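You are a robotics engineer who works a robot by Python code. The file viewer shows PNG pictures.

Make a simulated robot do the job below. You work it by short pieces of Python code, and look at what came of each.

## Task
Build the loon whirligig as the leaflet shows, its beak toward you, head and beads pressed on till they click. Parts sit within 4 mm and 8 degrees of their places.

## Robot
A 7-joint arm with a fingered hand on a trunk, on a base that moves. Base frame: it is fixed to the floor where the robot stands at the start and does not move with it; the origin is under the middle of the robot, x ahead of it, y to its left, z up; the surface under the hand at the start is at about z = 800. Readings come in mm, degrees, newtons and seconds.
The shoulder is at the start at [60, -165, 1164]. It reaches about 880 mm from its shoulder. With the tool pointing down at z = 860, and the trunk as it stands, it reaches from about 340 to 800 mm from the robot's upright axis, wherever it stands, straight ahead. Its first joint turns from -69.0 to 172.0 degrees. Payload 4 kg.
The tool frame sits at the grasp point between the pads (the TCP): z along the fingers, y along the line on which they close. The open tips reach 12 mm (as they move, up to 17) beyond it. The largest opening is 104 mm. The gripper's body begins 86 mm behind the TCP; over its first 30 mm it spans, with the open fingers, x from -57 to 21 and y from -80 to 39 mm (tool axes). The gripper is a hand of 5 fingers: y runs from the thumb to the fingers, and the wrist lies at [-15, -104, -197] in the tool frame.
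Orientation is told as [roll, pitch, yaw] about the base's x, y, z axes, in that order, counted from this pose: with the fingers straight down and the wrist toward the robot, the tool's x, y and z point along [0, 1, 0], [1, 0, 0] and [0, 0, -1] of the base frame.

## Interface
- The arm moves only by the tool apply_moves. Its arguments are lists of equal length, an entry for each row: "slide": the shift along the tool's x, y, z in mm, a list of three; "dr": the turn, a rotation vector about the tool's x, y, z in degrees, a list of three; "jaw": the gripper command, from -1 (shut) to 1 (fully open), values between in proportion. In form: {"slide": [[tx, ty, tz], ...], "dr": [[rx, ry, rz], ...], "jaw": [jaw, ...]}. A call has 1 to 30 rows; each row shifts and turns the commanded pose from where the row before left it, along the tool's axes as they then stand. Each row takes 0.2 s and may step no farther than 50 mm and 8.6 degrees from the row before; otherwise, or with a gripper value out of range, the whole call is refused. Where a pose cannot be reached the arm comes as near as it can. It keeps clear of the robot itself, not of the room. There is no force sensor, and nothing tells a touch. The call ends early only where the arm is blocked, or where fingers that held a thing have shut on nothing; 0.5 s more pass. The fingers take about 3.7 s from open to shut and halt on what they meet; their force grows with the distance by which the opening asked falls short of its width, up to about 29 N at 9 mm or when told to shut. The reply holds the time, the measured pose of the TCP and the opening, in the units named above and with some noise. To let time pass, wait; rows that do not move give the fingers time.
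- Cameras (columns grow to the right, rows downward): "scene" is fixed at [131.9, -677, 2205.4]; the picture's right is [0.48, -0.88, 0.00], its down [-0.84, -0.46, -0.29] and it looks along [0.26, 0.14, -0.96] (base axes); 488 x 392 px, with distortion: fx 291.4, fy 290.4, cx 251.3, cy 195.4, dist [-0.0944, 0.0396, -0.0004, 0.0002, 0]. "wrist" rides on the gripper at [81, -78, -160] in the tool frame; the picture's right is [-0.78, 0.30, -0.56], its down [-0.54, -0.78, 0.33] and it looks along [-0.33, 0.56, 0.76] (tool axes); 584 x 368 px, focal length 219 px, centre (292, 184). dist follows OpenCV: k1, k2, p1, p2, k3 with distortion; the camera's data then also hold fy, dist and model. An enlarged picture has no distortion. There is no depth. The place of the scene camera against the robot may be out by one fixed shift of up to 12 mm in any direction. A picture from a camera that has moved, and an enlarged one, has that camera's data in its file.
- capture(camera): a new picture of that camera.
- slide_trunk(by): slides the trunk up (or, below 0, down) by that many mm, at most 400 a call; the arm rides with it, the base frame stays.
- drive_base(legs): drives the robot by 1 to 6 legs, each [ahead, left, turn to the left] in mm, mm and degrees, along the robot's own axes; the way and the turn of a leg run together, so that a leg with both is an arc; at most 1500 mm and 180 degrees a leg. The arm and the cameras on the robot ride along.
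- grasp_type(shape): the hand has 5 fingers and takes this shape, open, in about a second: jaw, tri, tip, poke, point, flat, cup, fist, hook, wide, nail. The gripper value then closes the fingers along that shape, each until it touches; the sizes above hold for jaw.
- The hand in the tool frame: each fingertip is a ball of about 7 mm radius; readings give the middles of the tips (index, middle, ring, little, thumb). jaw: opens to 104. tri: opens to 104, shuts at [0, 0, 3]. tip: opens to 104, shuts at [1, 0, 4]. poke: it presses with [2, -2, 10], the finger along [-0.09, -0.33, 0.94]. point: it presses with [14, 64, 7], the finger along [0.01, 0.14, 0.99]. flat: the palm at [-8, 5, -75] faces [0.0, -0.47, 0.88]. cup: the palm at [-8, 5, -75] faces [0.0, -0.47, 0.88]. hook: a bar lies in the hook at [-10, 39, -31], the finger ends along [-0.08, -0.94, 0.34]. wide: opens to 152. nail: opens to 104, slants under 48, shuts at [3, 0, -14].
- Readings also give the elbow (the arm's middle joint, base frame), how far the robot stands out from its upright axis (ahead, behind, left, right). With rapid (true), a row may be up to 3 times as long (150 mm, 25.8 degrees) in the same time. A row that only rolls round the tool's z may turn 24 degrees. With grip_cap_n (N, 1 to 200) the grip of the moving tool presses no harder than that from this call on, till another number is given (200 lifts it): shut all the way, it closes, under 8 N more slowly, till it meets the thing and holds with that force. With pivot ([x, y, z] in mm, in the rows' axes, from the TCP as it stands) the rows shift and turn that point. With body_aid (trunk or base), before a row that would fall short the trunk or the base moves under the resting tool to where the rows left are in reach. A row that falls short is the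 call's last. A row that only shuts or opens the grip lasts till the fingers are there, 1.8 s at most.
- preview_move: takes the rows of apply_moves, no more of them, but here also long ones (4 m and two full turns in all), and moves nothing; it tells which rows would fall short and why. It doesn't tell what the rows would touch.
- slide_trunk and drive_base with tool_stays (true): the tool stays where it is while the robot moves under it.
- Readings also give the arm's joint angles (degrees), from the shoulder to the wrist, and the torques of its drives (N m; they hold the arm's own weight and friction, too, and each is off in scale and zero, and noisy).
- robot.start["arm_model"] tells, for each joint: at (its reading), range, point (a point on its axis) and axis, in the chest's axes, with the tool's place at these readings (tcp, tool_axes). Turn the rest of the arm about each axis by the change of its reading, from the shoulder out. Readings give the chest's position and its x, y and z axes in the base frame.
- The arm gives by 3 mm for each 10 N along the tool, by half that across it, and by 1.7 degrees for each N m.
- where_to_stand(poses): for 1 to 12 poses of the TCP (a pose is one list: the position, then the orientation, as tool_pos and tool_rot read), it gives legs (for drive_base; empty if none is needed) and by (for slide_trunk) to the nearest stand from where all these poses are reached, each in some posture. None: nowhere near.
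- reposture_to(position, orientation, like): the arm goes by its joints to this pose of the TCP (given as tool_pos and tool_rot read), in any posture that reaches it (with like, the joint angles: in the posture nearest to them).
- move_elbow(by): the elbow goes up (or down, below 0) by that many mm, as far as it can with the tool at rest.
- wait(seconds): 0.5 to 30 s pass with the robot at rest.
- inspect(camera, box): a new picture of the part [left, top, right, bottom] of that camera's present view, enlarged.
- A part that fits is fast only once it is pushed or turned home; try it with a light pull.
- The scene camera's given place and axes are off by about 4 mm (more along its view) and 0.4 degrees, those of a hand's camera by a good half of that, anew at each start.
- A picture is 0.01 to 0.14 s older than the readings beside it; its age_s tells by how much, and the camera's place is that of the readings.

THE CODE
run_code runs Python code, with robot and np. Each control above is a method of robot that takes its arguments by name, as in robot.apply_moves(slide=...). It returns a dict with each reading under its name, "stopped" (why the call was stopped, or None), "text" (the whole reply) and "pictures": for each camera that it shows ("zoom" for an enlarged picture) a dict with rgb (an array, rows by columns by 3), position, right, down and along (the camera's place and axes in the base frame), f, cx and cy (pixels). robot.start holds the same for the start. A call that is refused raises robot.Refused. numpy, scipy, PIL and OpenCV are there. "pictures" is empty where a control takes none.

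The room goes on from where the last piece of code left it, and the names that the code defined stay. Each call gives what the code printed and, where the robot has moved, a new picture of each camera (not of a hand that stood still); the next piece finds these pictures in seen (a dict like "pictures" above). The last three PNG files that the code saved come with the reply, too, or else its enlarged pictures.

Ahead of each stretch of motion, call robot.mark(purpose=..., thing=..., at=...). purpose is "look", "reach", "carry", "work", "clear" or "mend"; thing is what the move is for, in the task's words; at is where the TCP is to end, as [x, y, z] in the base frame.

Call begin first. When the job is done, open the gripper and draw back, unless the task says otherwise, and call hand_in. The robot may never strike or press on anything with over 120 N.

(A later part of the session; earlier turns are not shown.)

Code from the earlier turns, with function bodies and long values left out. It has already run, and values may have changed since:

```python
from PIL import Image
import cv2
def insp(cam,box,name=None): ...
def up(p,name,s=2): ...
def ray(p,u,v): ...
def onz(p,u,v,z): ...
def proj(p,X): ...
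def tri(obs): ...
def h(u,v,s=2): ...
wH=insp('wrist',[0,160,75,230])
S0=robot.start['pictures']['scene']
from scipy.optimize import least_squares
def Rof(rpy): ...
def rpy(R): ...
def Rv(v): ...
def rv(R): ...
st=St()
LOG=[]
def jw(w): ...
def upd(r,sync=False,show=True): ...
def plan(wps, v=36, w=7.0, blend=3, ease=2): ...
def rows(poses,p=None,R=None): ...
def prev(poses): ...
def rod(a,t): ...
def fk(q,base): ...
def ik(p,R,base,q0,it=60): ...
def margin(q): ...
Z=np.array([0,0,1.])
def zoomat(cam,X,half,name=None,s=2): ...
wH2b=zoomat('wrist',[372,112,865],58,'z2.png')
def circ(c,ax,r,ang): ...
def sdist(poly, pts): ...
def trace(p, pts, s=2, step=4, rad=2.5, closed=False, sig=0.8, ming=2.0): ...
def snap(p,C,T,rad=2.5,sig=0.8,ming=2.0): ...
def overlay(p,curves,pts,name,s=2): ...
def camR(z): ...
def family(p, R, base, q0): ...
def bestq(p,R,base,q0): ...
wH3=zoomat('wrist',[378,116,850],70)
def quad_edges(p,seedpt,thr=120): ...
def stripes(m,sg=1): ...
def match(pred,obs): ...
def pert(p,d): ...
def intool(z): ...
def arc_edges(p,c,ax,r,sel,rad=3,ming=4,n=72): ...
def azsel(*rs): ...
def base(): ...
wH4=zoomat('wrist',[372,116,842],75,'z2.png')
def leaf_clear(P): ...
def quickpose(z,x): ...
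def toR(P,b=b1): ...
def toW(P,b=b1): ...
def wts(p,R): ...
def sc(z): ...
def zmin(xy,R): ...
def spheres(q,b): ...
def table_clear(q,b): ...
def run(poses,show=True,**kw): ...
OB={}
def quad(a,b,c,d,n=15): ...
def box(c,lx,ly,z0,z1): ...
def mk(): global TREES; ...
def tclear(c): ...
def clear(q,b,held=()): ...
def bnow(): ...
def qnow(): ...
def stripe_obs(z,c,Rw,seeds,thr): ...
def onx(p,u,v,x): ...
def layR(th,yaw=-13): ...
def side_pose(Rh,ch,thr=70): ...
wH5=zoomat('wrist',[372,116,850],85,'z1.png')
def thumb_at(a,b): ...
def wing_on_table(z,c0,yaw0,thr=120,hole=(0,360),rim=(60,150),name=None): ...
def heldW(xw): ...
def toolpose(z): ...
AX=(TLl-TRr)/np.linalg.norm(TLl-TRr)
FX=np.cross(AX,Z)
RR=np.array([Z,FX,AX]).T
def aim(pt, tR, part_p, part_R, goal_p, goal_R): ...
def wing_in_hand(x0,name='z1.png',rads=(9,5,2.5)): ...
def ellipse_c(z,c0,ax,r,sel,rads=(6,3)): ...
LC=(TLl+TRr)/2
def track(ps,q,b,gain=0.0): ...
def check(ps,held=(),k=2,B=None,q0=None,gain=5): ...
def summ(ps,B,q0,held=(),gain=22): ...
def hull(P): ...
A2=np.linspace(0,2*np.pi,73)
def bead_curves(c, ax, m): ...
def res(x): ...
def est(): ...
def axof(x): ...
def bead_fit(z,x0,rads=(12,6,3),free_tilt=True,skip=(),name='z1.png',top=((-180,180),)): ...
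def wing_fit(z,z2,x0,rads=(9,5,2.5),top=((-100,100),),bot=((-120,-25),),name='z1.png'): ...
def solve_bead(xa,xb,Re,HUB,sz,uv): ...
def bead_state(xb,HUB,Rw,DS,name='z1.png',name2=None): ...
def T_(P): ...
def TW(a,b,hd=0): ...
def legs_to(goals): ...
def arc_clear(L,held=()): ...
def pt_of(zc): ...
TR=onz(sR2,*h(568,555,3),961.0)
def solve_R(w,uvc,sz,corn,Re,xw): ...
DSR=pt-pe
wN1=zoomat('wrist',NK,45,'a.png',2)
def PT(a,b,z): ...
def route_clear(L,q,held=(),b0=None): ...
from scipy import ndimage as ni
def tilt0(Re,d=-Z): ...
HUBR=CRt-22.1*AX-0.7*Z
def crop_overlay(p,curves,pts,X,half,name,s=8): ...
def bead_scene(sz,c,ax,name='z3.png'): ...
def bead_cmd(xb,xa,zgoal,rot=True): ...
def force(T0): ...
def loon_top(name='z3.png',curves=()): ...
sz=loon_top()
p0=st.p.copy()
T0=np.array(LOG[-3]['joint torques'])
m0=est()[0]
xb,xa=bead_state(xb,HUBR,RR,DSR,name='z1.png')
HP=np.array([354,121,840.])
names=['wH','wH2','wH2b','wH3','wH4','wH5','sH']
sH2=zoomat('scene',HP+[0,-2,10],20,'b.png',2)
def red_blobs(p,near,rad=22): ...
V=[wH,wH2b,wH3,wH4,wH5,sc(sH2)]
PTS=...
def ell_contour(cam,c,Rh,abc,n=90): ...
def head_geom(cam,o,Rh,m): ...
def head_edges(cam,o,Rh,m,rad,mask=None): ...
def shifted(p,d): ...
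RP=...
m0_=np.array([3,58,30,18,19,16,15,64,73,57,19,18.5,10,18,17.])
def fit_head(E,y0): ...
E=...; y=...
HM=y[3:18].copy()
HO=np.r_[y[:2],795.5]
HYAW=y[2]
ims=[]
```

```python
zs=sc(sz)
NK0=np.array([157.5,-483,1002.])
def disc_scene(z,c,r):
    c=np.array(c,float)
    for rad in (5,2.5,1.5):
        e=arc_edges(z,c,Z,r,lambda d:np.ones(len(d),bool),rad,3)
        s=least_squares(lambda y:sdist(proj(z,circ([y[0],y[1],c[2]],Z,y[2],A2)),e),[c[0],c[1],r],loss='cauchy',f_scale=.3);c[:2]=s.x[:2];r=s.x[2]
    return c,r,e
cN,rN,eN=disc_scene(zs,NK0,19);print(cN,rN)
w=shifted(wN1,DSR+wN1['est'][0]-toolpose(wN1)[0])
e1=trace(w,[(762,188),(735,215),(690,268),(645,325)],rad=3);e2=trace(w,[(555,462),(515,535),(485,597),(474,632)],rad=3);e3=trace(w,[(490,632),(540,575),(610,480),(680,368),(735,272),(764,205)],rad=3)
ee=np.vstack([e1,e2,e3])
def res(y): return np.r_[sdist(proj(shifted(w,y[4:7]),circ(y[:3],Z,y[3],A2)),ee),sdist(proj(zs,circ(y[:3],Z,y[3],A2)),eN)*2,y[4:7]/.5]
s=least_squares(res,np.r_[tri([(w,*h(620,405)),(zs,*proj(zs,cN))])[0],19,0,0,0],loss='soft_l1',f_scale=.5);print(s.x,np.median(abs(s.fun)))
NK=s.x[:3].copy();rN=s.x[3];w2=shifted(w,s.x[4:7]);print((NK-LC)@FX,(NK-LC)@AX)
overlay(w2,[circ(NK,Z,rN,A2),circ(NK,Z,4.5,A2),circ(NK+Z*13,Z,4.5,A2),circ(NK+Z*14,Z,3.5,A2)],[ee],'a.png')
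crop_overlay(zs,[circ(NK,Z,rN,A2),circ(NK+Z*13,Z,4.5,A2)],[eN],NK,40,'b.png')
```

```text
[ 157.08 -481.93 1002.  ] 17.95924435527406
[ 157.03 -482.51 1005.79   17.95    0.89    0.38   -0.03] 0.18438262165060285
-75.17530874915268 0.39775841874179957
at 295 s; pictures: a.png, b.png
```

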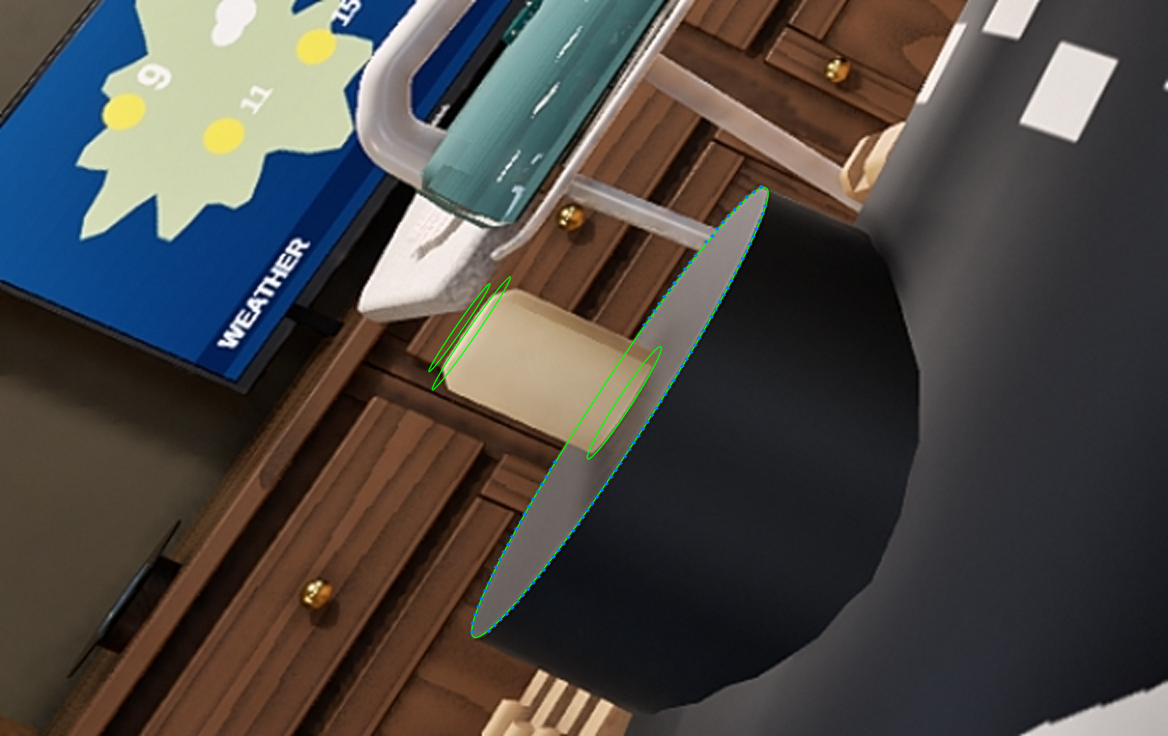

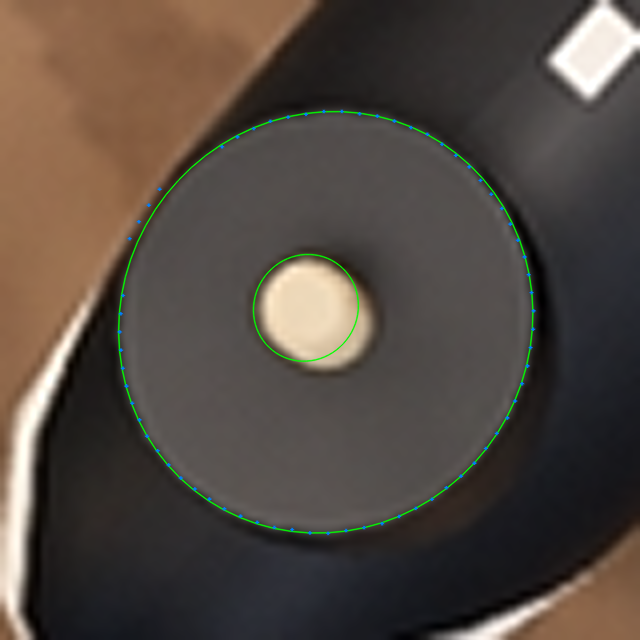

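```python
OB['beadR']=OB['beadL']-OB['beadL'].mean(0)+(TR);mk()
def head_tool(o,yaw,opt,pitch=0):
    Rh=Rv([0,0,yaw]);R=Rof([0,pitch,yaw+90*opt]);c=o+Rh@[HM[0],0,HM[1]]
    return c-R@[-.3-1.5*opt,1.6,3.5],R
def cl_min(q,B,held=(),skip=('head',)):
    S=spheres(q,B);C=np.array([s[0] for s in S[8:]]);r=np.array([s[1] for s in S[8:]])
    return min([(T.query(C)[0]-r).min() for k,T in TREES.items()]+[min(tclear(c)-rr for c,rr in zip(C,r))])
import time
t0=time.time()
qs=np.array([30.,20,-40,85,10,-65,35])
for opt in (1,):
    pP,RP_=head_tool(HO,HYAW,opt);pS,RS=head_tool(NK,166.4,opt)
    print(pP,rpy(RP_),pS,rpy(RS))
    for zc in (1275,1400):
        for Xs in (-200,-120):
            for Ys,hd in ((-150,0),(-14,0),(100,0),(-14,-20),(100,-20),(200,-20),(100,-35),(200,-35)):
                B=(*TW(Xs,Ys,hd),zc);o=[]
                for p_,R_ in ((pP,RP_),(pS,RS)):
                    q=qs
                    for a in (.33,.66,1):
                        R0=Rof([0,0,B[2]]);p0=toW([500,-100,p_[2]],B);q,e=ik(p0+(p_-p0)*a,R0@Rv(rv(R0.T@R_)*a),B,q)
                    m,q=bestq(p_,R_,B,q);o.append((m,q,None if q is None else round(cl_min(q,B))))
                print(zc,Xs,Ys,hd,*o[0],'|',*o[1])
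print(time.time()-t0)
```

```text
[358.01 117.66 856.78] [ 0.    0.   81.31] [ 154.26 -480.19 1067.07] [   0.     0.  -103.6]
1275 -200 -150 0 -1 None None | 0 [  36.  -17.   15.  115.  -71. -115.   34.] 132
1275 -200 -14 0 24 [ 66.   1. -92.  57.  99. -48. -49.] 117 | 12 [ 47. -11.  38. 109. -67. -99.  22.] 143
1275 -200 100 0 41 [ 67.  18. -93.  72. 102. -48. -53.] 120 | 22 [ 52.   2.  48.  96. -60. -93.  17.] 141
1275 -200 -14 -20 -1 None None | 24 [ 112.   39. -123.   97.   75.  -91.  126.] 154
1275 -200 100 -20 -1 None None | 14 [ 52.  -9.  26.  85. -55. -96.  30.] 148
1275 -200 200 -20 27 [ 68.   4. -94.  59. 109. -57. -71.] 118 | 34 [  99.   50. -108.   68.   62.  -81.   92.] 155
1275 -200 100 -35 -1 None None | 31 [ 102.   25. -113.   72.   69.  -84.  104.] 155
1275 -200 200 -35 -1 None None | 5 [ 106.  -18.  132.   52. -154.  -43.   48.] 159
1275 -120 -150 0 6 [ 63. -17. -93.  50.  88. -45. -34.] 118 | 0 [  29.  -21.   15.  132.  -76. -115.   24.] 121
1275 -120 -14 0 31 [ 59.   8. -87.  79.  78. -49. -30.] 119 | 11 [  41.  -12.   40.  125.  -65. -102.   11.] 131
1275 -120 100 0 48 [ 64.  25. -94.  92.  87. -44. -36.] 122 | 22 [ 124.   -1.  124.  111. -119.  -14.    2.] 154
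1275 -120 -14 -20 7 [ 55. -16. -87.  62.  79. -57. -44.] 118 | 18 [ 112.   52. -120.  114.   69.  -97.  130.] 151
1275 -120 100 -20 24 [ 59.   1. -89.  77.  86. -56. -47.] 121 | 14 [  45.   -8.   27.  102.  -52. -101.   19.] 140
1275 -120 200 -20 38 [ 60.  15. -88.  83.  92. -57. -56.] 118 | 32 [ 104.   64. -112.   86.   60.  -83.   96.] 152
1275 -120 100 -35 -1 None None | 27 [ 109.   37. -120.   92.   69.  -83.  112.] 153
1275 -120 200 -35 20 [ 58.  -3. -87.  71.  91. -65. -63.] 118 | 25 [ 86.  42. -85.  75.  50. -90.  88.] 155
1400 -200 -150 0 -1 None None | 7 [  19.  -12.   12.  110.  -55. -108.   54.] 149
1400 -200 -14 0 9 [ 55. -14. -90.  22. 110. -46. -79.] 120 | 15 [ 28.  -8.  34. 104. -52. -95.  39.] 152
1400 -200 100 0 -1 None None | 26 [ 35.   3.  46.  92. -47. -87.  32.] 153
1400 -200 -14 -20 -1 None None | 26 [  95.   37. -121.   92.   63.  -85.  132.] 155
1400 -200 100 -20 -1 None None | 31 [  82.   47. -101.   80.   51.  -84.  111.] 155
1400 -200 200 -20 14 [ 55.  -9. -90.  28. 109. -58. -94.] 119 | 42 [ 80.  47. -98.  62.  53. -73.  96.] 154
1400 -200 100 -35 -1 None None | 36 [  86.   24. -109.   67.   58.  -79.  109.] 152
1400 -200 200 -35 -1 None None | 43 [  82.   22. -102.   45.   57.  -70.   90.] 155
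1400 -120 -150 0 -1 None None | 7 [   8.  -16.   13.  126.  -57. -107.   48.] 147
1400 -120 -14 0 24 [ 50.   1. -92.  57.  86. -39. -49.] 118 | 15 [  16.   -6.   34.  119.  -44. -100.   36.] 146
1400 -120 100 0 -1 None None | 31 [  7.  88. -29. 106.  47. -84. 117.] 156
1400 -120 -14 -20 -1 None None | 13 [  19.  -10.    9.  109.  -45. -102.   43.] 149
1400 -120 100 -20 18 [ 46.  -5. -87.  55.  85. -51. -67.] 119 | 26 [ 74.  61. -92.  97.  45. -89. 113.] 154
1400 -120 200 -20 31 [ 52.   8. -94.  63.  98. -49. -74.] 121 | 41 [  83.   61. -104.   81.   51.  -74.  102.] 153
1400 -120 100 -35 -1 None None | 33 [  88.   38. -110.   87.   53.  -82.  115.] 157
1400 -120 200 -35 12 [ 47. -11. -88.  48.  90. -59. -83.] 121 | 41 [  83.   39. -102.   70.   52.  -74.   98.] 157
1.3993282318115234
at 295 s; pictures: none, as the robot has not moved
```

```python
def plan_from(p,R,j,wps,**kw):
    sv=(st.p,st.R,st.j);st.p,st.R,st.j=np.array(p,float),R,j
    try: return plan(wps,**kw)
    finally: st.p,st.R,st.j=sv
B0=bnow()
pP,RPk=head_tool(HO,HYAW,1);pS,RS=head_tool(NK,166.4,1)
HH=[([0,0,45],26),([-45,0,4],12),([-65,0,4],8)]
def carry_wps(pP,RPk,pS,RS):
    y0=rpy(RPk)[2];y1=rpy(RS)[2];f=lambda a:Rof([0,0,y0+(y1-y0)*a])
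    return [(pP+Z*90,f(.03),None),(PT(290,20,1060),f(.36),None),(PT(235,-250,1150),f(.75),None),(pS+Z*85-FX*12,f(.97),None),(pS+Z*32,RS,None)]
for Xs,Ys,hd in ((-120,200,-20),(-160,200,-20),(-160,150,-15),(-200,150,-10),(-160,250,-25)):
    B=(*TW(Xs,Ys,hd),1275.);print('---',Xs,Ys,hd,toR(pP,B),toR(pS,B))
    loc=np.array([430,30,975.]);yawr=81.3-B[2]-25
    pA=st.p+AX*4
    ps=plan_from(pA,st.R,jw(44),[(pA-AX*55,None,None),(toW(loc,B0),Rof([0,0,B0[2]+yawr]),jw(58))])
    for gain in (8,22):
        q=summ(ps,B0,qnow(),gain=gain)
        p2=plan_from(toW(loc,B),Rof([0,0,B[2]+yawr]),jw(58),[(pP+Z*70,RPk,None),(pP,RPk,None)])
        q=summ(p2,B,q,gain=gain)
        p3=plan_from(pP,RPk,jw(25),carry_wps(pP,RPk,pS,RS)+[(pS,RS,None)])
        q=summ(p3,B,q,HH,gain=gain)
```

```text
--- -120 200 -20 [418.93 150.14 856.78] [ 572.66 -461.83 1067.07]
24 rows; margin 9 err 0.0 ['hand:beadR 22', 'arm:table 91'] end [  61.   19.  -66.   86.   99. -104.  -91.]
8 rows; margin 11 err 0.0 ['hand:head -9', 'arm:cabin 65'] end [  62.   -8.  -85.   52.   94. -100. -121.]
32 rows; margin 14 err 0.0 ['hand:head 30', 'arm:cabin 89', 'held:head -22'] end [ 66.  77. -62.  85.  78. -57.  12.]
24 rows; margin 13 err 0.0 ['hand:beadR 22', 'arm:table 91'] end [ 68.  21. -76.  86. 106. -96. -93.]
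8 rows; margin 15 err 0.0 ['hand:head -9', 'arm:cabin 65'] end [  65.   -8.  -90.   52.   99.  -97. -122.]
32 rows; margin 16 err 0.0 ['hand:head 30', 'arm:cabin 89', 'held:head -22'] end [ 65.  77. -62.  85.  78. -57.  12.]
--- -160 200 -20 [456.42 164.08 856.78] [ 610.15 -447.89 1067.07]
24 rows; margin 9 err 0.0 ['hand:beadR 22', 'arm:table 91'] end [  61.   19.  -66.   86.   99. -104.  -91.]
8 rows; margin 5 err 0.0 ['hand:head -10', 'arm:cabin 65'] end [  64.  -18.  -83.   30.   92. -102. -133.]
32 rows; margin 7 err 0.0 ['hand:head 30', 'arm:cabin 89', 'held:head -22'] end [ 68.  70. -62.  79.  75. -59.  11.]
24 rows; margin 13 err 0.0 ['hand:beadR 22', 'arm:table 91'] end [ 68.  21. -76.  86. 106. -96. -93.]
8 rows; margin 6 err 0.0 ['hand:head -10', 'arm:cabin 65'] end [  65.  -17.  -87.   30.   96. -100. -133.]
32 rows; margin 7 err 0.0 ['hand:head 30', 'arm:cabin 89', 'held:head -22'] end [ 69.  70. -63.  79.  75. -59.  11.]
--- -160 150 -15 [455.71 171.88 856.78] [ 555.51 -451.15 1067.07]
24 rows; margin 11 err 0.0 ['hand:beadR 21', 'arm:table 91'] end [  60.   20.  -64.   87.   99. -101.  -87.]
9 rows; margin 6 err 0.0 ['hand:head -9', 'arm:cabin 64'] end [  64.  -17.  -82.   31.   93. -100. -129.]
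32 rows; margin 7 err 0.0 ['hand:head 30', 'arm:cabin 89', 'held:head -22'] end [ 63.  80. -61.  92.  72. -58.  23.]
24 rows; margin 16 err 0.0 ['hand:beadR 21', 'arm:table 91'] end [ 67.  23. -74.  87. 105. -95. -88.]
9 rows; margin 6 err 0.0 ['hand:head -9', 'arm:cabin 64'] end [  65.  -17.  -86.   31.   97.  -99. -129.]
32 rows; margin 7 err 0.0 ['hand:head 30', 'arm:cabin 89', 'held:head -22'] end [ 64.  80. -62.  92.  72. -58.  23.]
--- -200 150 -10 [508.3  138.73 856.78] [ 553.42 -490.63 1067.07]
24 rows; margin 14 err 0.0 ['hand:beadR 21', 'arm:table 92'] end [ 59.  21. -63.  89.  98. -99. -83.]
8 rows; margin 0 err 6.4 ['hand:head -11', 'arm:cabin 68'] end [  68.  -23.  -85.    8.   97. -100. -141.]
32 rows; margin 0 err 2.8 ['hand:head 30', 'arm:cabin 89', 'held:head -22'] end [ 66.  81. -64.  88.  73. -57.  23.]
24 rows; margin 18 err 0.0 ['hand:beadR 21', 'arm:table 92'] end [ 65.  24. -73.  89. 104. -93. -84.]
8 rows; margin 0 err 8.9 ['hand:head -4', 'arm:cabin 52'] end [  68.  -23.  -85.    2.   96. -101. -145.]
32 rows; margin 0 err 3.0 ['hand:head 30', 'arm:cabin 89', 'held:head -22'] end [ 63.  81. -60.  88.  72. -58.  22.]
--- -160 250 -25 [461.83 158.07 856.78] [ 668.31 -438.17 1067.07]
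25 rows; margin 6 err 0.0 ['hand:beadR 21', 'arm:table 90'] end [  62.   18.  -68.   84.  100. -105.  -95.]
8 rows; margin 4 err 0.0 ['hand:head -10', 'arm:cabin 65'] end [  65.  -19.  -85.   26.   91. -103. -139.]
32 rows; margin 5 err 0.0 ['hand:head 30', 'arm:cabin 89', 'held:head -22'] end [ 74.  59. -64.  62.  78. -60.  -1.]
25 rows; margin 11 err 0.0 ['hand:beadR 21', 'arm:table 90'] end [ 70.  20. -78.  84. 107. -98. -97.]
8 rows; margin 4 err 0.0 ['hand:head -10', 'arm:cabin 65'] end [  66.  -19.  -89.   26.   95. -102. -139.]
32 rows; margin 5 err 0.0 ['hand:head 30', 'arm:cabin 89', 'held:head -22'] end [ 73.  59. -63.  62.  77. -60.  -1.]
at 295 s; pictures: none, as the robot has not moved
```

```python
B=(*TW(-120,200,-20),1275.)
for q in ([60,15,-88,83,92,-57,-56],[62,-8,-85,52,94,-100,-121],[104,64,-112,86,60,-83,96],[66,77,-62,85,78,-57,12]):
    t,Q,pts,axs=fk(np.array(q,float),B);print(np.round(t),np.round(rpy(Q)),np.round(pts[[1,3,5,6]]).tolist())
print(rpy(RPk),rpy(RP_),rpy(RS),rpy(p2[-1][1]),p2[-1][0],rpy(p3[-1][1]))
```

```text
[356. 114. 851.] [-0.  0. 14.] [[-112.0, 55.0, 1275.0], [92.0, -162.0, 1110.0], [355.0, 10.0, 1049.0], [360.0, 42.0, 1005.0]]
[359. 117. 858.] [ 0.  1. 82.] [[-112.0, 55.0, 1275.0], [172.0, -52.0, 1120.0], [457.0, 78.0, 1055.0], [429.0, 95.0, 1011.0]]
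[ 155. -478. 1065.] [  -0.    0. -171.] [[-112.0, 55.0, 1275.0], [-140.0, -283.0, 1309.0], [164.0, -374.0, 1262.0], [157.0, -406.0, 1218.0]]
[ 154. -480. 1072.] [   1.    0. -104.] [[-112.0, 55.0, 1275.0], [-217.0, -268.0, 1247.0], [59.0, -430.0, 1268.0], [86.0, -450.0, 1224.0]]
[ 0.    0.   81.31] [ 0.    0.   14.11] [   0.     0.  -103.6] [ 0.    0.   81.31] [360.46 116.59 856.78] [   0.     0.  -103.6]
at 295 s; pictures: none, as the robot has not moved
```

```python
R0=np.array([[0,1,0],[1,0,0],[0,0,-1.]])
print(rpy(st.R),st.r['tool_rot'],np.abs(Rof(st.r['tool_rot'])-st.mR).max())
import types
def gl(code):
    s_=set(code.co_names)
    for c_ in code.co_consts:
        if isinstance(c_,types.CodeType): s_|=gl(c_)
    return s_
used=set()
for f in (plan,run,rows,prev,upd,fk,ik,track,clear,spheres,tclear,TW,T_,toW,toR,est,toolpose,intool,proj,ray,sc,legs_to,base,margin,family,Rv,rv,Rof): used|=gl(f.__code__)
for n_ in sorted(used):
    if n_ in globals() and not isinstance(globals()[n_],(types.FunctionType,types.ModuleType,type)) and n_ not in('LOG','TREES','HAND'): print(n_,str(globals()[n_]).replace('\n','')[:110])
t,Q,_,_=fk(qnow(),bnow());print(t-st.mp,rv(Q.T@st.mR))
def search(opt,stands,zcs=(1275,1400)):
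    pP,RPk=head_tool(HO,HYAW,opt);pS,RS=head_tool(NK,166.4,opt)
    for zc in zcs:
        for Xs,Ys,hd in stands:
            B=(*TW(Xs,Ys,hd),zc);o=[]
            for p_,R_ in ((pP,RPk),(pS,RS)):
                Ra=Rof([0,0,B[2]]);pa=toW([520,-100,p_[2]],B);q,e=ik(pa,Ra,B,qs)
                T=track([(pa+(p_-pa)*a,Ra@Rv(rv(Ra.T@R_)*a),0) for a in np.linspace(0,1,14)],q,B,12);q,e=T[-1]
                o.append((round(margin(q)) if e<1 else -1,np.round(q),round(cl_min(q,B))))
            print(opt,zc,Xs,Ys,hd,*o[0],'|',*o[1])
search(1,[(-120,200,-20),(-120,200,0),(-120,100,0),(-60,200,0),(-60,100,0),(-60,200,-20),(-60,100,15),(-60,0,15),(-120,100,15),(-120,0,30)],(1275,1350))
```

```text
[ 90.73   0.07 -16.99] [90.5, 0.4, -17.2] 0.0
A_R [[ 0.  1.  0.] [ 1. -0. -0.] [-0.  0. -1.]]
A_at [   1.53  126.55   42.02  119.21  -64.1    76.71 -130.44]
A_ax [[ 0.   -1.    0.  ] [-1.   -0.   -0.03] [-0.02 -0.8   0.6 ] [-0.69  0.44  0.58] [ 0.64  0.74  0.19] [-0.61  0
A_pt [[  58.8  -91.5    0.2] [  58.8 -161.5    0.5] [  57.1 -243.3   61.4] [  67.8 -426.   214.8] [ 140.5 -360.3  2
A_rng [[ -66.  170.] [ -23.  147.] [-147.  147.] [   2.  144.] [-164.  164.] [-115.  115.] [-172.  172.]]
A_tcp [ 385.3 -185.1   95.8]
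CR [[-0.78 -0.53 -0.33] [ 0.3  -0.78  0.56] [-0.56  0.33  0.76]]
Ct [  81.3   -78.75 -159.71]
R0 [[ 0.  1.  0.] [ 1.  0.  0.] [ 0.  0. -1.]]
SOFF [10.  2.  0.]
Xp [ 0.97 -0.22  0.  ]
Yp [0.22 0.97 0.  ]
half [118.  85. 147.  71. 164. 115. 172.]
mid [52. 62.  0. 73.  0.  0.  0.]
p {'position': array([ 141.9, -675. , 2205.4]), 'right': array([ 0.48, -0.88,  0.  ]), 'down': array([-0.84, -0.
r {'stopped': None, 'text': 'time_s: 284.9\ntool_pos: [100.7, -803.5, 958.2]\ntool_rot: [0.1, -19.9, -47.1]\ngri
r_ [[-2.08] [ 0.76] [-1.27]]
robot <__main__.Robot object at 0x7f594efb4980>
st <St object at 0x7f593fa55160>
[2.3  1.02 0.97] [ 0.01 -0.02  0.17]
1 1275 -120 200 -20 35 [ 48.  12. -71.  83.  79. -70. -57.] 120 | 9 [  48.   51.  -25.   86.   21. -106.   70.] 154
1 1275 -120 200 0 47 [ 40.  35. -60.  97.  79. -65. -50.] 120 | 13 [  -8.   71.   25.   94.   34. -102.   76.] 154
1 1275 -120 100 0 45 [ 44.  22. -66.  92.  71. -64. -40.] 120 | 4 [ -10.   74.   20.  111.   41. -111.   94.] 154
1 1275 -60 200 0 35 [ 36.  40. -62. 109.  74. -62. -42.] 120 | 9 [ -20.   62.   45.  103.   29. -106.   68.] 154
1 1275 -60 100 0 40 [ 40.  26. -68. 104.  65. -63. -32.] 120 | 0 [ -27.   65.   42.  120.   36. -115.   87.] 154
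1 1275 -60 200 -20 42 [ 44.  19. -72.  97.  75. -68. -50.] 120 | 9 [  37.   60.  -18.   96.   29. -106.   73.] 154
1 1275 -60 100 15 32 [ 32.  42. -60. 112.  63. -58. -26.] 109 | 0 [ -46.   47.   71.  122.   31. -115.   77.] 154
1 1275 -60 0 15 42 [ 38.  26. -65. 102.  56. -61. -19.] 84 | 7 [ 37. 128. -63. 137.  67. -79. 132.] 154
1 1275 -120 100 15 43 [ 37.  39. -58. 101.  71. -59. -35.] 120 | 0 [ -39.   56.   61.  114.   31. -115.   80.] 154
1 1275 -120 0 30 43 [ 34.  41. -54. 101.  64. -56. -22.] 97 | 11 [ 50. 136. -79. 129.  67. -77. 127.] 154
1 1350 -120 200 -20 33 [ 45.  10. -75.  72.  81. -62. -66.] 120 | 16 [ 37.  46. -19.  84.  14. -99.  70.] 154
1 1350 -120 200 0 56 [ 39.  33. -68.  87.  81. -56. -58.] 120 | 20 [ -9.  65.  21.  92.  28. -95.  78.] 154
1 1350 -120 100 0 43 [ 42.  20. -72.  81.  73. -54. -48.] 120 | 7 [  -7.   61.   15.  109.   26. -108.   89.] 154
1 1350 -60 200 0 45 [ 35.  39. -71.  99.  75. -52. -50.] 120 | 18 [-23.  57.  39. 101.  26. -97.  73.] 154
1 1350 -60 100 0 48 [ 38.  25. -75.  93.  65. -53. -38.] 120 | 7 [ -24.   56.   33.  118.   25. -108.   85.] 154
1 1350 -60 200 -20 41 [ 42.  18. -78.  87.  76. -60. -58.] 120 | 16 [ 26.  54. -12.  95.  21. -99.  73.] 154
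1 1350 -60 100 15 42 [ 32.  40. -69. 102.  63. -47. -31.] 120 | 7 [ -38.   38.   60.  120.   20. -108.   74.] 154
1 1350 -60 0 15 47 [ 36.  24. -71.  92.  57. -50. -24.] 101 | 0 [ -49.   46.   51.  135.   28. -115.  100.] 154
1 1350 -120 100 15 53 [ 36.  37. -66.  91.  73. -49. -42.] 120 | 7 [ -32.   47.   51.  112.   20. -108.   78.] 154
1 1350 -120 0 30 53 [ 34.  39. -62.  91.  65. -45. -27.] 117 | 0 [ -48.   35.   63.  127.   23. -115.   90.] 154
at 295 s; pictures: none, as the robot has not moved
```

```python
pP,RPk=head_tool(HO,HYAW,1);pS,RS=head_tool(NK,166.4,1)
def carry_wps(pL,RPk,pS,RS):
    y0=rpy(RPk)[2];y1=rpy(RS)[2];f=lambda a:Rof([0,0,y0+(y1-y0)*a])
    return [(PT(300,0,1070),f(.36),None),(PT(265,-240,1150),f(.76),None),(pS+Z*75+AX*25,f(.98),None),(pS+Z*32,RS,None)]
for Xs,Ys,hd in ((-120,200,-10),(-120,240,-10),(-140,230,-20),(-140,230,0)):
    B=(*TW(Xs,Ys,hd),1275.);print('---',Xs,Ys,hd,toR(pP,B),toR(pS,B))
    loc=np.array([430,0,975.]);yawr=81.3-B[2]-22
    pA=st.p+AX*3.5
    ps=plan_from(pA,st.R,jw(44),[(pA-AX*60,None,None),(toW(loc,B0),Rof([0,0,B0[2]+yawr]),jw(58))])
    for gain in (4,15):
        qA=summ(ps,B0,qnow(),gain=gain)
        p2=plan_from(toW(loc,B),Rof([0,0,B[2]+yawr]),jw(58),[(pP+Z*70,RPk,None),(pP,RPk,None)])
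        q=summ(p2,B,qA,gain=gain)
        p3=plan_from(pP+Z*125,RPk,jw(25),carry_wps(pP,RPk,pS,RS)+[(pS,RS,None)])
        q=summ(p3,(*B[:3],1400.),q,HH,gain=gain)
    route_clear(legs_to([TW(-230,-420,-35),TW(-230,0,-25),TW(Xs,Ys,hd)]),qA)
```

```text
--- -120 200 -10 [435.97  75.11 856.78] [ 486.42 -554.48 1067.07]
19 rows; margin 29 err 0.0 ['hand:beadR 25', 'arm:table 98'] end [ 42.  37. -49. 115.  73. -75. -24.]
8 rows; margin 31 err 0.0 ['hand:head -9', 'arm:cabin 125'] end [ 42.  23. -62.  90.  76. -71. -54.]
31 rows; margin 15 err 0.0 ['hand:loon 41', 'arm:wingL 165', 'held:loon -12'] end [ 25.  67. -27.  86.  33. -87.  88.]
19 rows; margin 29 err 0.0 ['hand:beadR 25', 'arm:table 98'] end [ 46.  40. -54. 115.  75. -72. -23.]
8 rows; margin 31 err 0.0 ['hand:head -9', 'arm:cabin 125'] end [ 46.  24. -68.  90.  80. -66. -53.]
31 rows; margin 15 err 0.0 ['hand:loon 41', 'arm:wingL 165', 'held:loon -12'] end [ 34.  72. -42.  86.  38. -83.  93.]
[-156.6, -79.4, -1.2] ['hand:beadR 115', 'arm:wingR 246'] [(-108, -437), (-161, -430), (-195, -425), (-230, -420)]
[-212.8, 362.7, 10.0] ['hand:loon 36', 'arm:loon 154'] [(-223, -300), (-221, -180), (-224, -90), (-230, 0)]
[43.3, 224.8, 15.0] ['hand:head 96', 'arm:wingL 182'] [(-192, 57), (-158, 117), (-138, 158), (-120, 200)]
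--- -120 240 -10 [443.19  35.77 856.78] [ 493.64 -593.83 1067.07]
19 rows; margin 29 err 0.0 ['hand:beadR 25', 'arm:table 98'] end [ 42.  37. -49. 115.  73. -75. -24.]
8 rows; margin 31 err 0.0 ['hand:head -9', 'arm:cabin 125'] end [ 41.  27. -60.  91.  79. -72. -58.]
31 rows; margin 19 err 0.0 ['hand:loon 41', 'arm:wingL 165', 'held:loon -12'] end [ 28.  67. -28.  78.  33. -82.  83.]
19 rows; margin 29 err 0.0 ['hand:beadR 25', 'arm:table 98'] end [ 46.  40. -54. 115.  75. -72. -23.]
8 rows; margin 31 err 0.0 ['hand:head -9', 'arm:cabin 125'] end [ 45.  29. -66.  91.  83. -67. -57.]
31 rows; margin 19 err 0.0 ['hand:loon 41', 'arm:wingL 165', 'held:loon -12'] end [ 35.  70. -40.  78.  38. -79.  87.]
[-156.6, -79.4, -1.2] ['hand:beadR 115', 'arm:wingR 246'] [(-108, -437), (-161, -430), (-195, -425), (-230, -420)]
[-212.8, 362.7, 10.0] ['hand:loon 36', 'arm:loon 154'] [(-223, -300), (-221, -180), (-224, -90), (-230, 0)]
[31.0, 262.9, 15.0] ['hand:head 83', 'arm:wingL 184'] [(-190, 69), (-156, 141), (-137, 190), (-120, 240)]
--- -140 230 -20 [445.51 128.53 856.78] [ 604.51 -482.74 1067.07]
19 rows; margin 33 err 0.0 ['hand:beadR 26', 'arm:table 98'] end [ 43.  35. -49. 111.  79. -79. -35.]
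8 rows; margin 35 err 0.0 ['hand:head -10', 'arm:cabin 125'] end [ 47.  12. -64.  79.  78. -75. -63.]
31 rows; margin 21 err 0.0 ['hand:loon 41', 'arm:wingL 165', 'held:loon -12'] end [ 45.  48. -36.  70.  22. -86.  76.]
19 rows; margin 33 err 0.0 ['hand:beadR 26', 'arm:table 98'] end [ 47.  38. -54. 111.  82. -75. -35.]
8 rows; margin 35 err 0.0 ['hand:head -10', 'arm:cabin 125'] end [ 51.  14. -71.  79.  84. -70. -62.]
31 rows; margin 24 err 0.0 ['hand:loon 41', 'arm:wingL 165', 'held:loon -12'] end [ 52.  53. -52.  70.  31. -83.  83.]
[-156.6, -79.4, -1.2] ['hand:beadR 113', 'arm:wingR 249'] [(-108, -437), (-161, -430), (-195, -425), (-230, -420)]
[-212.8, 362.7, 10.0] ['hand:loon 35', 'arm:loon 142'] [(-223, -300), (-221, -180), (-224, -90), (-230, 0)]
[-6.6, 247.0, 5.0] ['hand:head 126', 'arm:wingL 172'] [(-201, 68), (-174, 137), (-156, 183), (-140, 230)]
--- -140 230 0 [462.6  -31.6  856.78] [ 402.95 -660.38 1067.07]
18 rows; margin 26 err 0.0 ['hand:beadR 26', 'arm:table 100'] end [ 41.  39. -50. 118.  66. -73. -12.]
8 rows; margin 27 err 0.0 ['hand:head -9', 'arm:cabin 125'] end [ 39.  36. -56.  93.  81. -68. -56.]
31 rows; margin 17 err 0.0 ['hand:loon 41', 'arm:wingL 165', 'held:loon -12'] end [ 14.  84. -30.  80.  48. -72.  95.]
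18 rows; margin 26 err 0.0 ['hand:beadR 26', 'arm:table 100'] end [ 44.  41. -54. 118.  68. -70. -10.]
8 rows; margin 27 err 0.0 ['hand:head -9', 'arm:cabin 125'] end [ 43.  38. -61.  93.  84. -65. -55.]
31 rows; margin 17 err 0.0 ['hand:loon 41', 'arm:wingL 165', 'held:loon -12'] end [ 23.  85. -41.  80.  49. -71.  96.]
[-156.6, -79.4, -1.2] ['hand:beadR 118', 'arm:wingR 241'] [(-108, -437), (-161, -430), (-195, -425), (-230, -420)]
[-212.8, 362.7, 10.0] ['hand:loon 38', 'arm:loon 167'] [(-223, -300), (-221, -180), (-224, -90), (-230, 0)]
[36.7, 246.2, 25.0] ['hand:head 81', 'arm:wingL 200'] [(-193, 64), (-164, 133), (-150, 181), (-140, 230)]
at 295 s; pictures: none, as the robot has not moved
```

```python
GH=TW(-140,230,-18);loc=np.array([430,0,975.]);yawr=81.3-GH[2]-25
pA=st.p+AX*3.5;pT=toW(loc,B0);RT=Rof([0,0,B0[2]+yawr])
robot.mark(purpose='clear',thing='right bead',at=[float(v) for v in pT])
ps=[(pA,st.R,jw(10)),(pA,st.R,jw(26)),(pA,st.R,jw(42))]+plan_from(pA,st.R,jw(42),[(pA-AX*65,None,None),(pT,RT,jw(58))],v=24,ease=3)
qA=summ(ps,B0,qnow())
run(ps)
sz=loon_top()
G5=[TW(-280,-420,-35),TW(-280,-60,-28),GH]
route_clear(legs_to(G5),qnow())
```

```text
24 rows; margin 31 err 0.0 ['hand:axle -12', 'arm:table 90'] end [ 48.  40. -57. 113.  80. -71. -28.]
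time_s: 301.4
tool_pos: [140.4, -737.8, 974.8]
tool_rot: [0.1, -0.3, 40.4]
grip_width: 56.5
shape: tri
fingertips: [[9.5, 35.6, 4.0], [-9.1, 36.3, 4.7], [-24.4, -6.6, -56.0], [-35.4, -8.3, -61.1], [-0.6, -35.4, 3.4]]
joint angles: [41.0, 34.9, -47.0, 113.1, 74.9, -78.8, -29.6]
joint torques: [12.35, 2.63, 6.2, 4.31, 0.56, 0.63, 0.0]
elbow: [-235.8, -848.2, 1063.0]
joints allow a turn about the tool's z of: [100.0, -170.0]
trunk travel left (down, up): [-769.0, 141.0]
robot x, y, heading: [-154.6, -420.3, -47.2]
stands out: [497.0, 240.0, 240.0, 425.0]
chest position: [-150.6, -425.4, 1274.8]
chest axes: [[0.6777, -0.7354, -0.0041], [0.7354, 0.6777, -0.0001], [0.0028, -0.003, 1.0]]
stopped None cmd [ 140.96 -738.68  975.  ] err [-0.56  0.88 -0.2 ] [ 0.27 -0.16 -0.03]
[-197.7, -107.8, -1.2] ['hand:beadR 111', 'arm:wingR 246'] [(-123, -438), (-190, -430), (-235, -425), (-280, -420)]
[-190.4, 305.8, 7.0] ['hand:loon 89', 'arm:loon 195'] [(-275, -300), (-275, -210), (-277, -120), (-280, -60)]
[13.3, 322.2, 10.0] ['hand:head 114', 'arm:wingL 194'] [(-233, 24), (-190, 111), (-164, 170), (-140, 230)]
at 301 s; pictures: scene, wrist, z3.png
```

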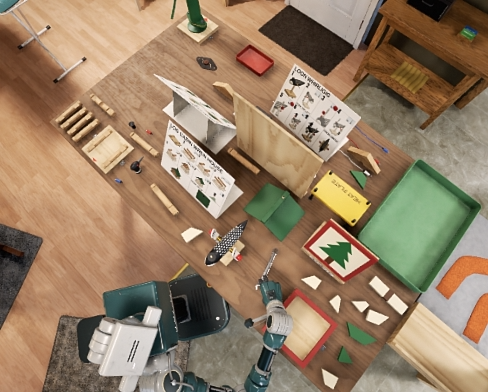

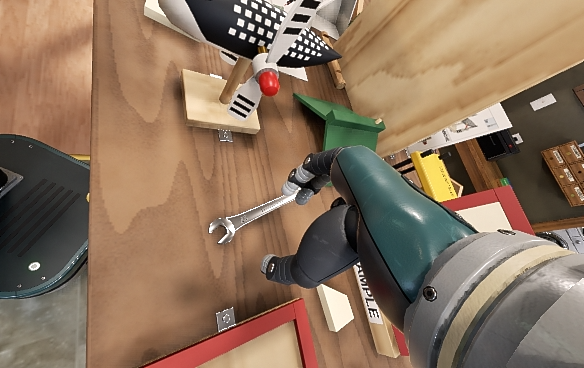

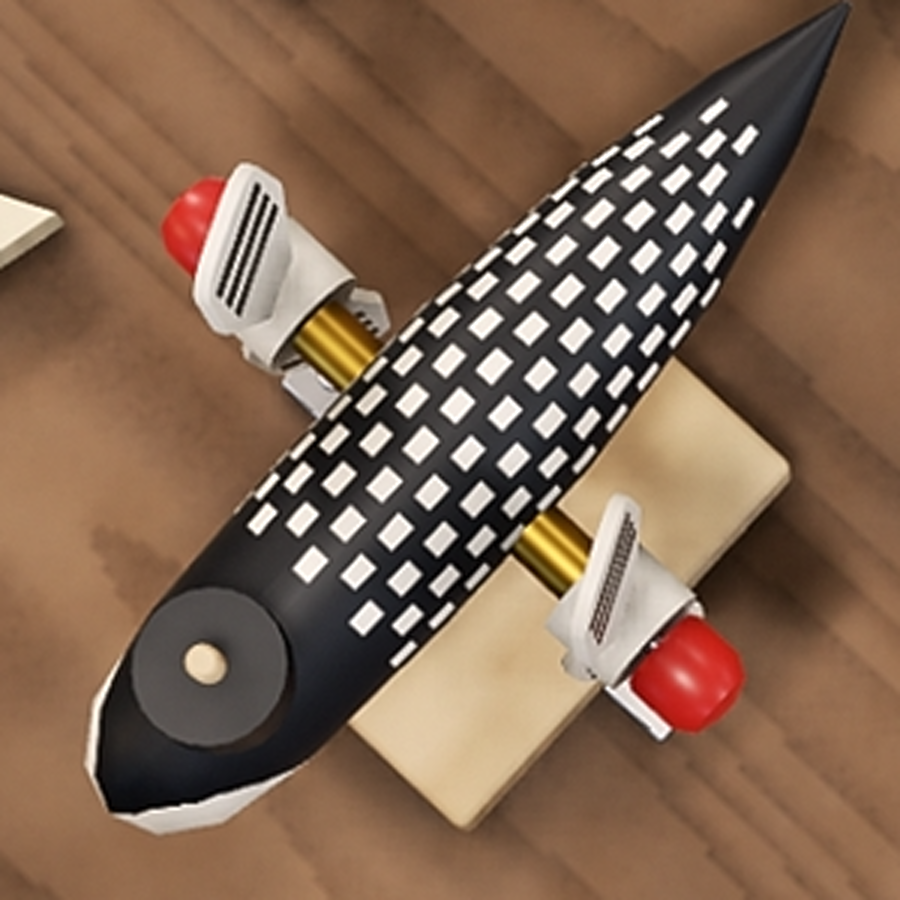

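```python
robot.mark(purpose='reach',thing='head',at=[float(v) for v in pP])
r=upd(robot.drive_base(legs=legs_to(G5)),sync=True)
print(T_(np.r_[base()[:2],0]),base())
wG0=zoomat('wrist',HO+[10,0,45],80,'a.png',2);wG0['est']=est()
ps=plan([(pP+Z*85,RPk,None),(pP+Z*42,RPk,None)],v=24)
check(ps,gain=6)
```

```text
time_s: 303.9
tool_pos: [-23.5, -706.9, 975.4]
tool_rot: [0.2, -0.3, 25.3]
grip_width: 56.9
shape: tri
fingertips: [[9.5, 36.4, 4.1], [-9.1, 36.3, 4.7], [-24.4, -6.6, -56.0], [-35.4, -8.3, -61.1], [-0.3, -36.9, 2.9]]
joint angles: [40.7, 35.3, -46.9, 114.2, 74.8, -78.7, -28.9]
joint torques: [12.82, 2.2, 5.88, 3.46, 0.5, 0.74, -0.09]
elbow: [-418.0, -716.7, 1067.7]
trunk travel left (down, up): [-769.0, 141.0]
robot x, y, heading: [-226.4, -326.7, -62.4]
stands out: [493.0, 240.0, 241.0, 424.0]
chest position: [-220.3, -330.5, 1274.2]
chest axes: [[0.462, -0.8869, -0.0057], [0.8869, 0.462, -0.003], [0.0054, -0.0037, 1.0]]
stopped in leg 1: the robot was blocked; the commanded pose is now the measured one
stopped stopped in leg 1: the robot was blocked; the commanded pose is now the measured one cmd [ -23.5 -706.9  975.4] err [0. 0. 0.] [0. 0. 0.]
[-147. -369.    0.] [-226.4 -326.7  -62.4]
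Traceback (most recent call last):
  File "code132", line 4, in <module>
    wG0=zoomat('wrist',HO+[10,0,45],80,'a.png',2);wG0['est']=est()
  File "code14", line 6, in zoomat
    z=insp(cam,[int(round(b)) for b in box]);z['tp']=st.mp.copy();z['tR']=st.mR.copy();z['k']=len(LOG)-1
  File "code1", line 9, in insp
    r=robot.inspect(camera=cam,box=box)
Refused: -110 is not a number from 0 to 368
at 304 s; pictures: scene, wrist
```

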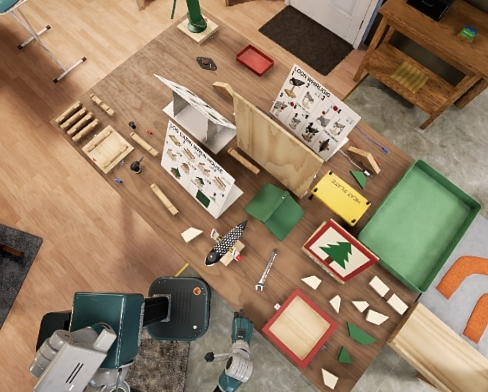

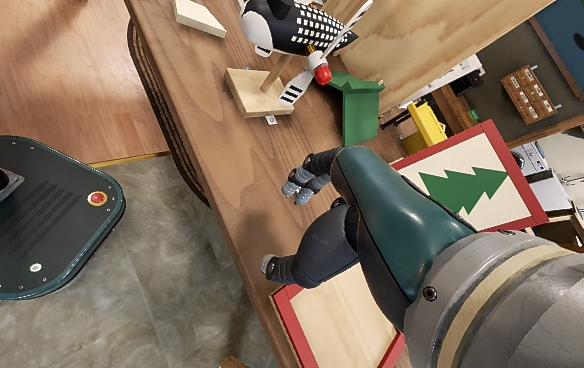

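```python
Sn=robot.capture(camera='scene')['pictures']['scene']
zf=insp('scene',[20,230,230,392]);up(zf,'a.png',2)
zz=sc(Sn)
for nm,uv in (('rug c1',(60,316)),('rug c2',(192,331)),('rug c3',(186,391)),('rug c4',(42,391)),('strip1',(188,264)),('strip2',(147,305)),('strip3',(147,325))):
    P=onz(zz,*uv,0);print(nm,np.round(P),T_(P))
for l in LOG[-3:]: print(l['robot x, y, heading'],l['chest axes'])
w_=robot.capture(camera='wrist')['pictures']['wrist'];up(w_,'b.png',2)
Image.fromarray(np.hstack([cv2.resize(np.ascontiguousarray(p_['rgb'][220:392,0:250]),None,fx=3,fy=3,interpolation=cv2.INTER_CUBIC) for p_ in (S0,Sn)])).save('c.png')
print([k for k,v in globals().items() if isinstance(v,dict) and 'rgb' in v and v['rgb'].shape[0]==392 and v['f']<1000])
```

```text
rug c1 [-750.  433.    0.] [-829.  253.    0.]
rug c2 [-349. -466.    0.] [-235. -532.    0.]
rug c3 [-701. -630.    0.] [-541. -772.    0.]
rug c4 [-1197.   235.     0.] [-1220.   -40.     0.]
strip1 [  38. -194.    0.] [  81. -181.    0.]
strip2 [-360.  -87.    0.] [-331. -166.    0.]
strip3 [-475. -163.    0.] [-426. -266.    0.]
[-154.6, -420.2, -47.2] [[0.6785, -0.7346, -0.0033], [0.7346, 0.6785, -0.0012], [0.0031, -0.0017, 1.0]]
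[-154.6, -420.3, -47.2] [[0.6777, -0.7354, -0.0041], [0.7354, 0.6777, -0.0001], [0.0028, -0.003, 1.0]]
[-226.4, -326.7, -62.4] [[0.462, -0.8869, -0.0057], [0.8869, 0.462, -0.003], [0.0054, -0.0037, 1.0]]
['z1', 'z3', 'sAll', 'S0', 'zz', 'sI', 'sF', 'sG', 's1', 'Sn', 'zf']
at 304 s; pictures: a.png, b.png, c.png
```

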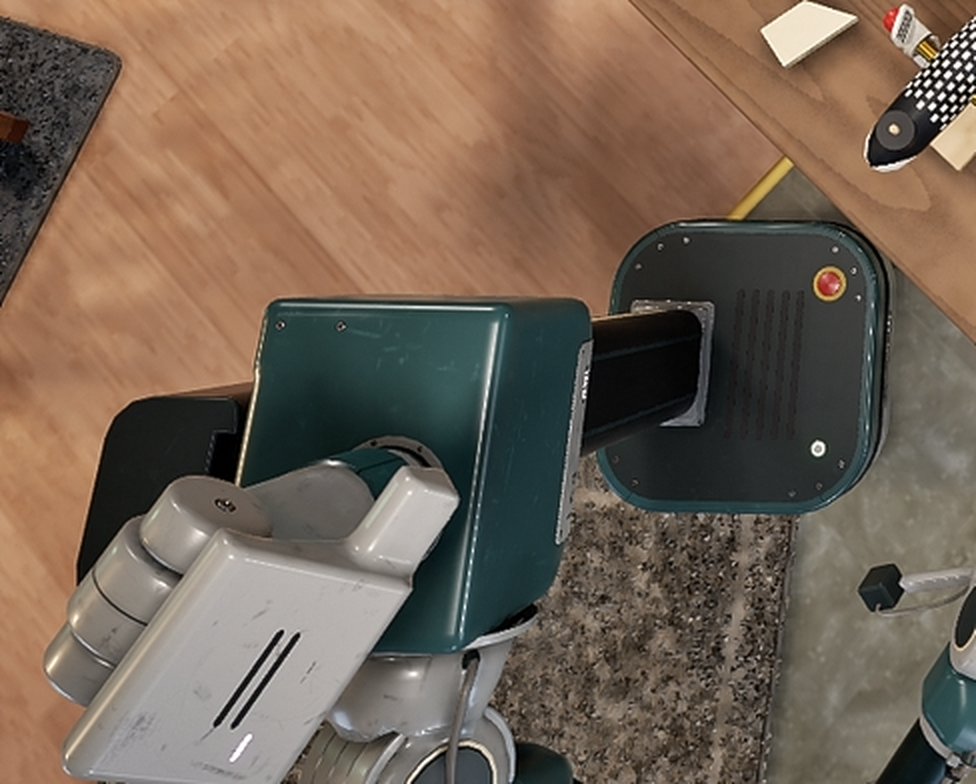

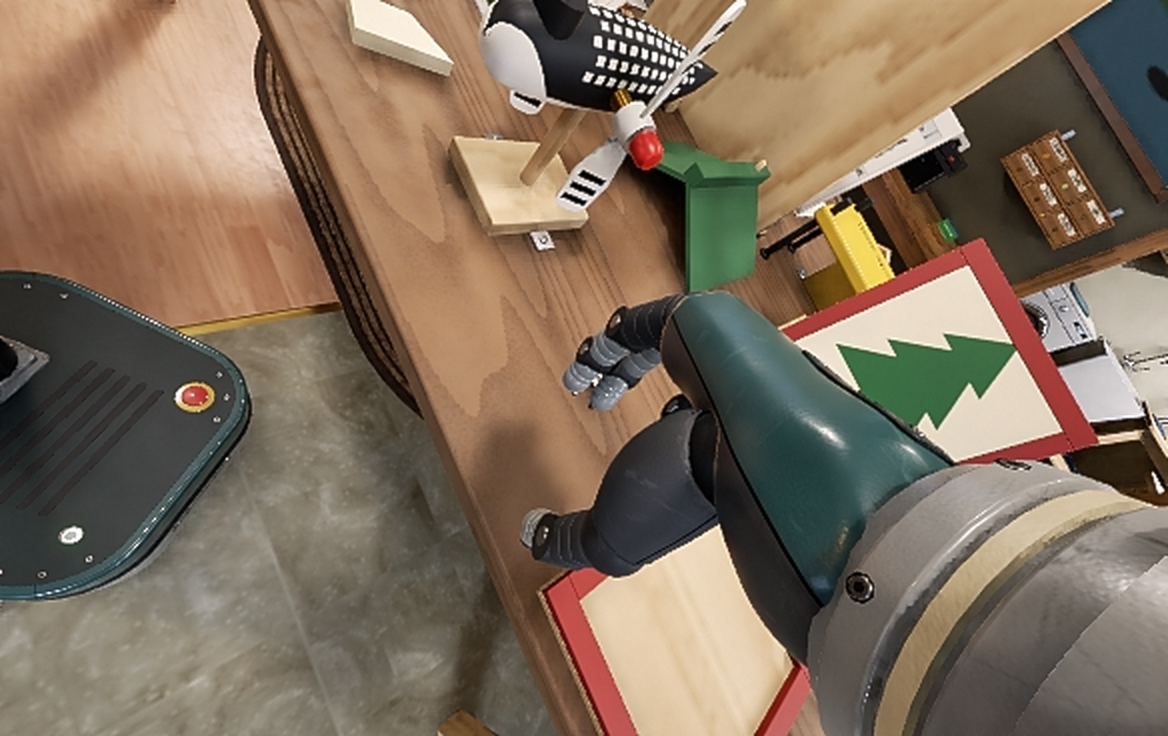

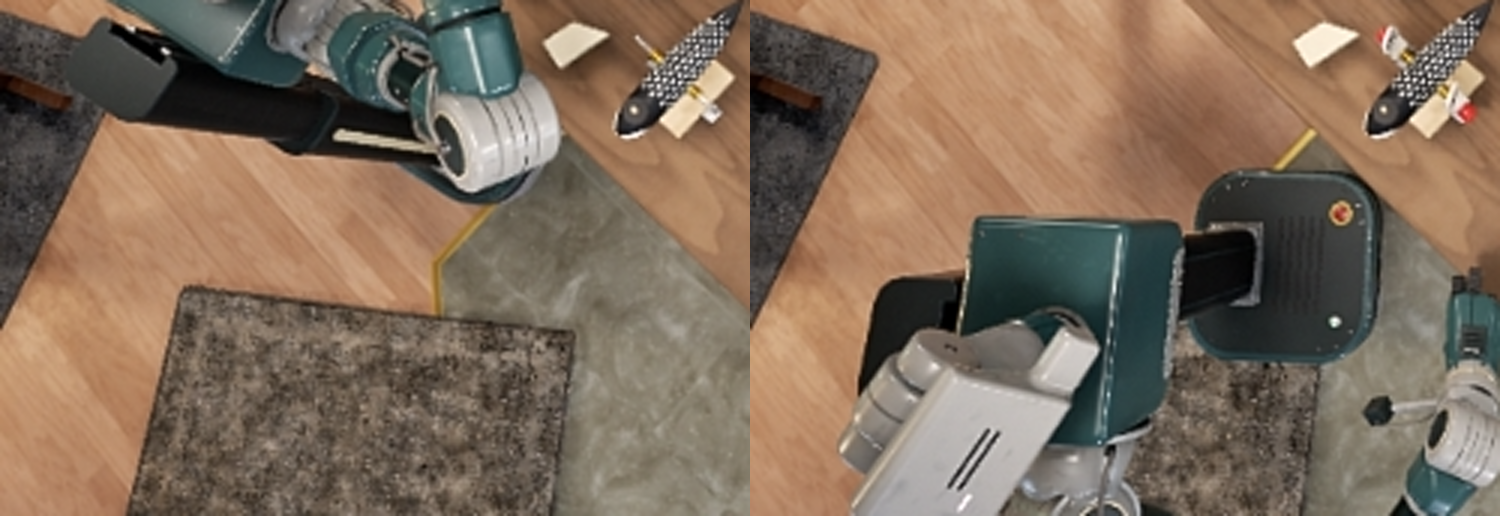

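```python
G5=[TW(-190,-150,-52),TW(-200,40,-44),GH]
route_clear(legs_to(G5),qnow())
for a_,b_ in ((-147,-369),(-190,-150),(-200,40),(-140,230),(-184,-278),(-56,-444)): print((a_+235)*.797+(b_+532)*.603)
```

```text
[-197.2, 105.0, -3.0] ['hand:loon 117', 'arm:loon 265'] [(-161, -304), (-174, -238), (-182, -194), (-190, -150)]
[-148.8, 118.8, 8.0] ['hand:loon 99', 'arm:loon 217'] [(-190, -93), (-193, -36), (-196, 2), (-200, 40)]
[-48.2, 195.1, 26.0] ['hand:head 115', 'arm:wingL 203'] [(-173, 94), (-153, 151), (-145, 190), (-140, 230)]
168.425
266.211
372.811
535.201
193.80900000000003
195.727
at 304 s; pictures: none, as the robot has not moved
```

```python
G5=[TW(-188,-150,-50),TW(-200,40,-44),GH]
L=legs_to(G5);route_clear(L,qnow())
robot.mark(purpose='reach',thing='head',at=[float(v) for v in pP])
r=upd(robot.drive_base(legs=L),sync=True)
print(T_(np.r_[base()[:2],0]),base())
if not r['stopped']:
    wG0=zoomat('wrist',HO+[10,0,45],80,'a.png',2);wG0['est']=est()
    ps=plan([(pP+Z*85,RPk,None),(pP+Z*42,RPk,None)],v=24)
    check(ps,gain=6)
```

```text
[-194.1, 109.9, -1.0] ['hand:loon 104', 'arm:loon 250'] [(-160, -304), (-172, -238), (-180, -194), (-188, -150)]
[-148.0, 119.8, 6.0] ['hand:loon 93', 'arm:loon 215'] [(-190, -93), (-193, -36), (-196, 2), (-200, 40)]
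[-48.2, 195.1, 26.0] ['hand:head 115', 'arm:wingL 203'] [(-173, 94), (-154, 151), (-145, 190), (-140, 230)]
time_s: 308.5
tool_pos: [277.0, 32.7, 974.2]
tool_rot: [0.2, -0.4, 55.7]
grip_width: 56.9
shape: tri
fingertips: [[9.5, 36.4, 4.1], [-9.1, 36.3, 4.7], [-24.4, -6.6, -56.0], [-35.4, -8.3, -61.1], [-0.3, -36.9, 2.9]]
joint angles: [41.1, 34.5, -47.3, 113.1, 74.6, -78.9, -29.1]
joint torques: [12.46, 3.01, 6.33, 3.99, 0.56, 0.72, -0.04]
elbow: [-52.8, -174.3, 1063.6]
trunk travel left (down, up): [-769.0, 141.0]
robot x, y, heading: [-90.9, 260.1, -32.1]
stands out: [494.0, 240.0, 240.0, 425.0]
chest position: [-88.2, 255.7, 1274.4]
chest axes: [[0.8475, -0.5309, -0.0022], [0.5309, 0.8475, 0.0018], [0.0009, -0.0027, 1.0]]
stopped None cmd [277.   32.7 974.2] err [0. 0. 0.] [0. 0. 0.]
[-147.  233.    0.] [-90.9 260.1 -32.1]
0 [282.  38. 972.] [ 42.  34. -48. 111.  75. -79. -31.] 0.0 elbow [ -45. -170. 1067.] hand:head 109 | arm:table 245
2 [308.  66. 962.] [ 46.  27. -53. 104.  77. -79. -38.] 0.0 elbow [  -5. -154. 1067.] hand:head 80 | arm:cabin 228
4 [339.  98. 948.] [ 49.  19. -57.  94.  80. -81. -48.] 0.0 elbow [  40. -130. 1071.] hand:head 55 | arm:cabin 186
6 [358. 117. 922.] [ 51.  14. -61.  86.  81. -80. -56.] 0.0 elbow [  64. -110. 1071.] hand:head 28 | arm:cabin 152
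8 [358. 118. 899.] [ 50.  14. -63.  84.  80. -77. -58.] 0.0 elbow [  61. -107. 1066.] hand:head 5 | arm:cabin 140
at 309 s; pictures: scene, wrist, a.png
```

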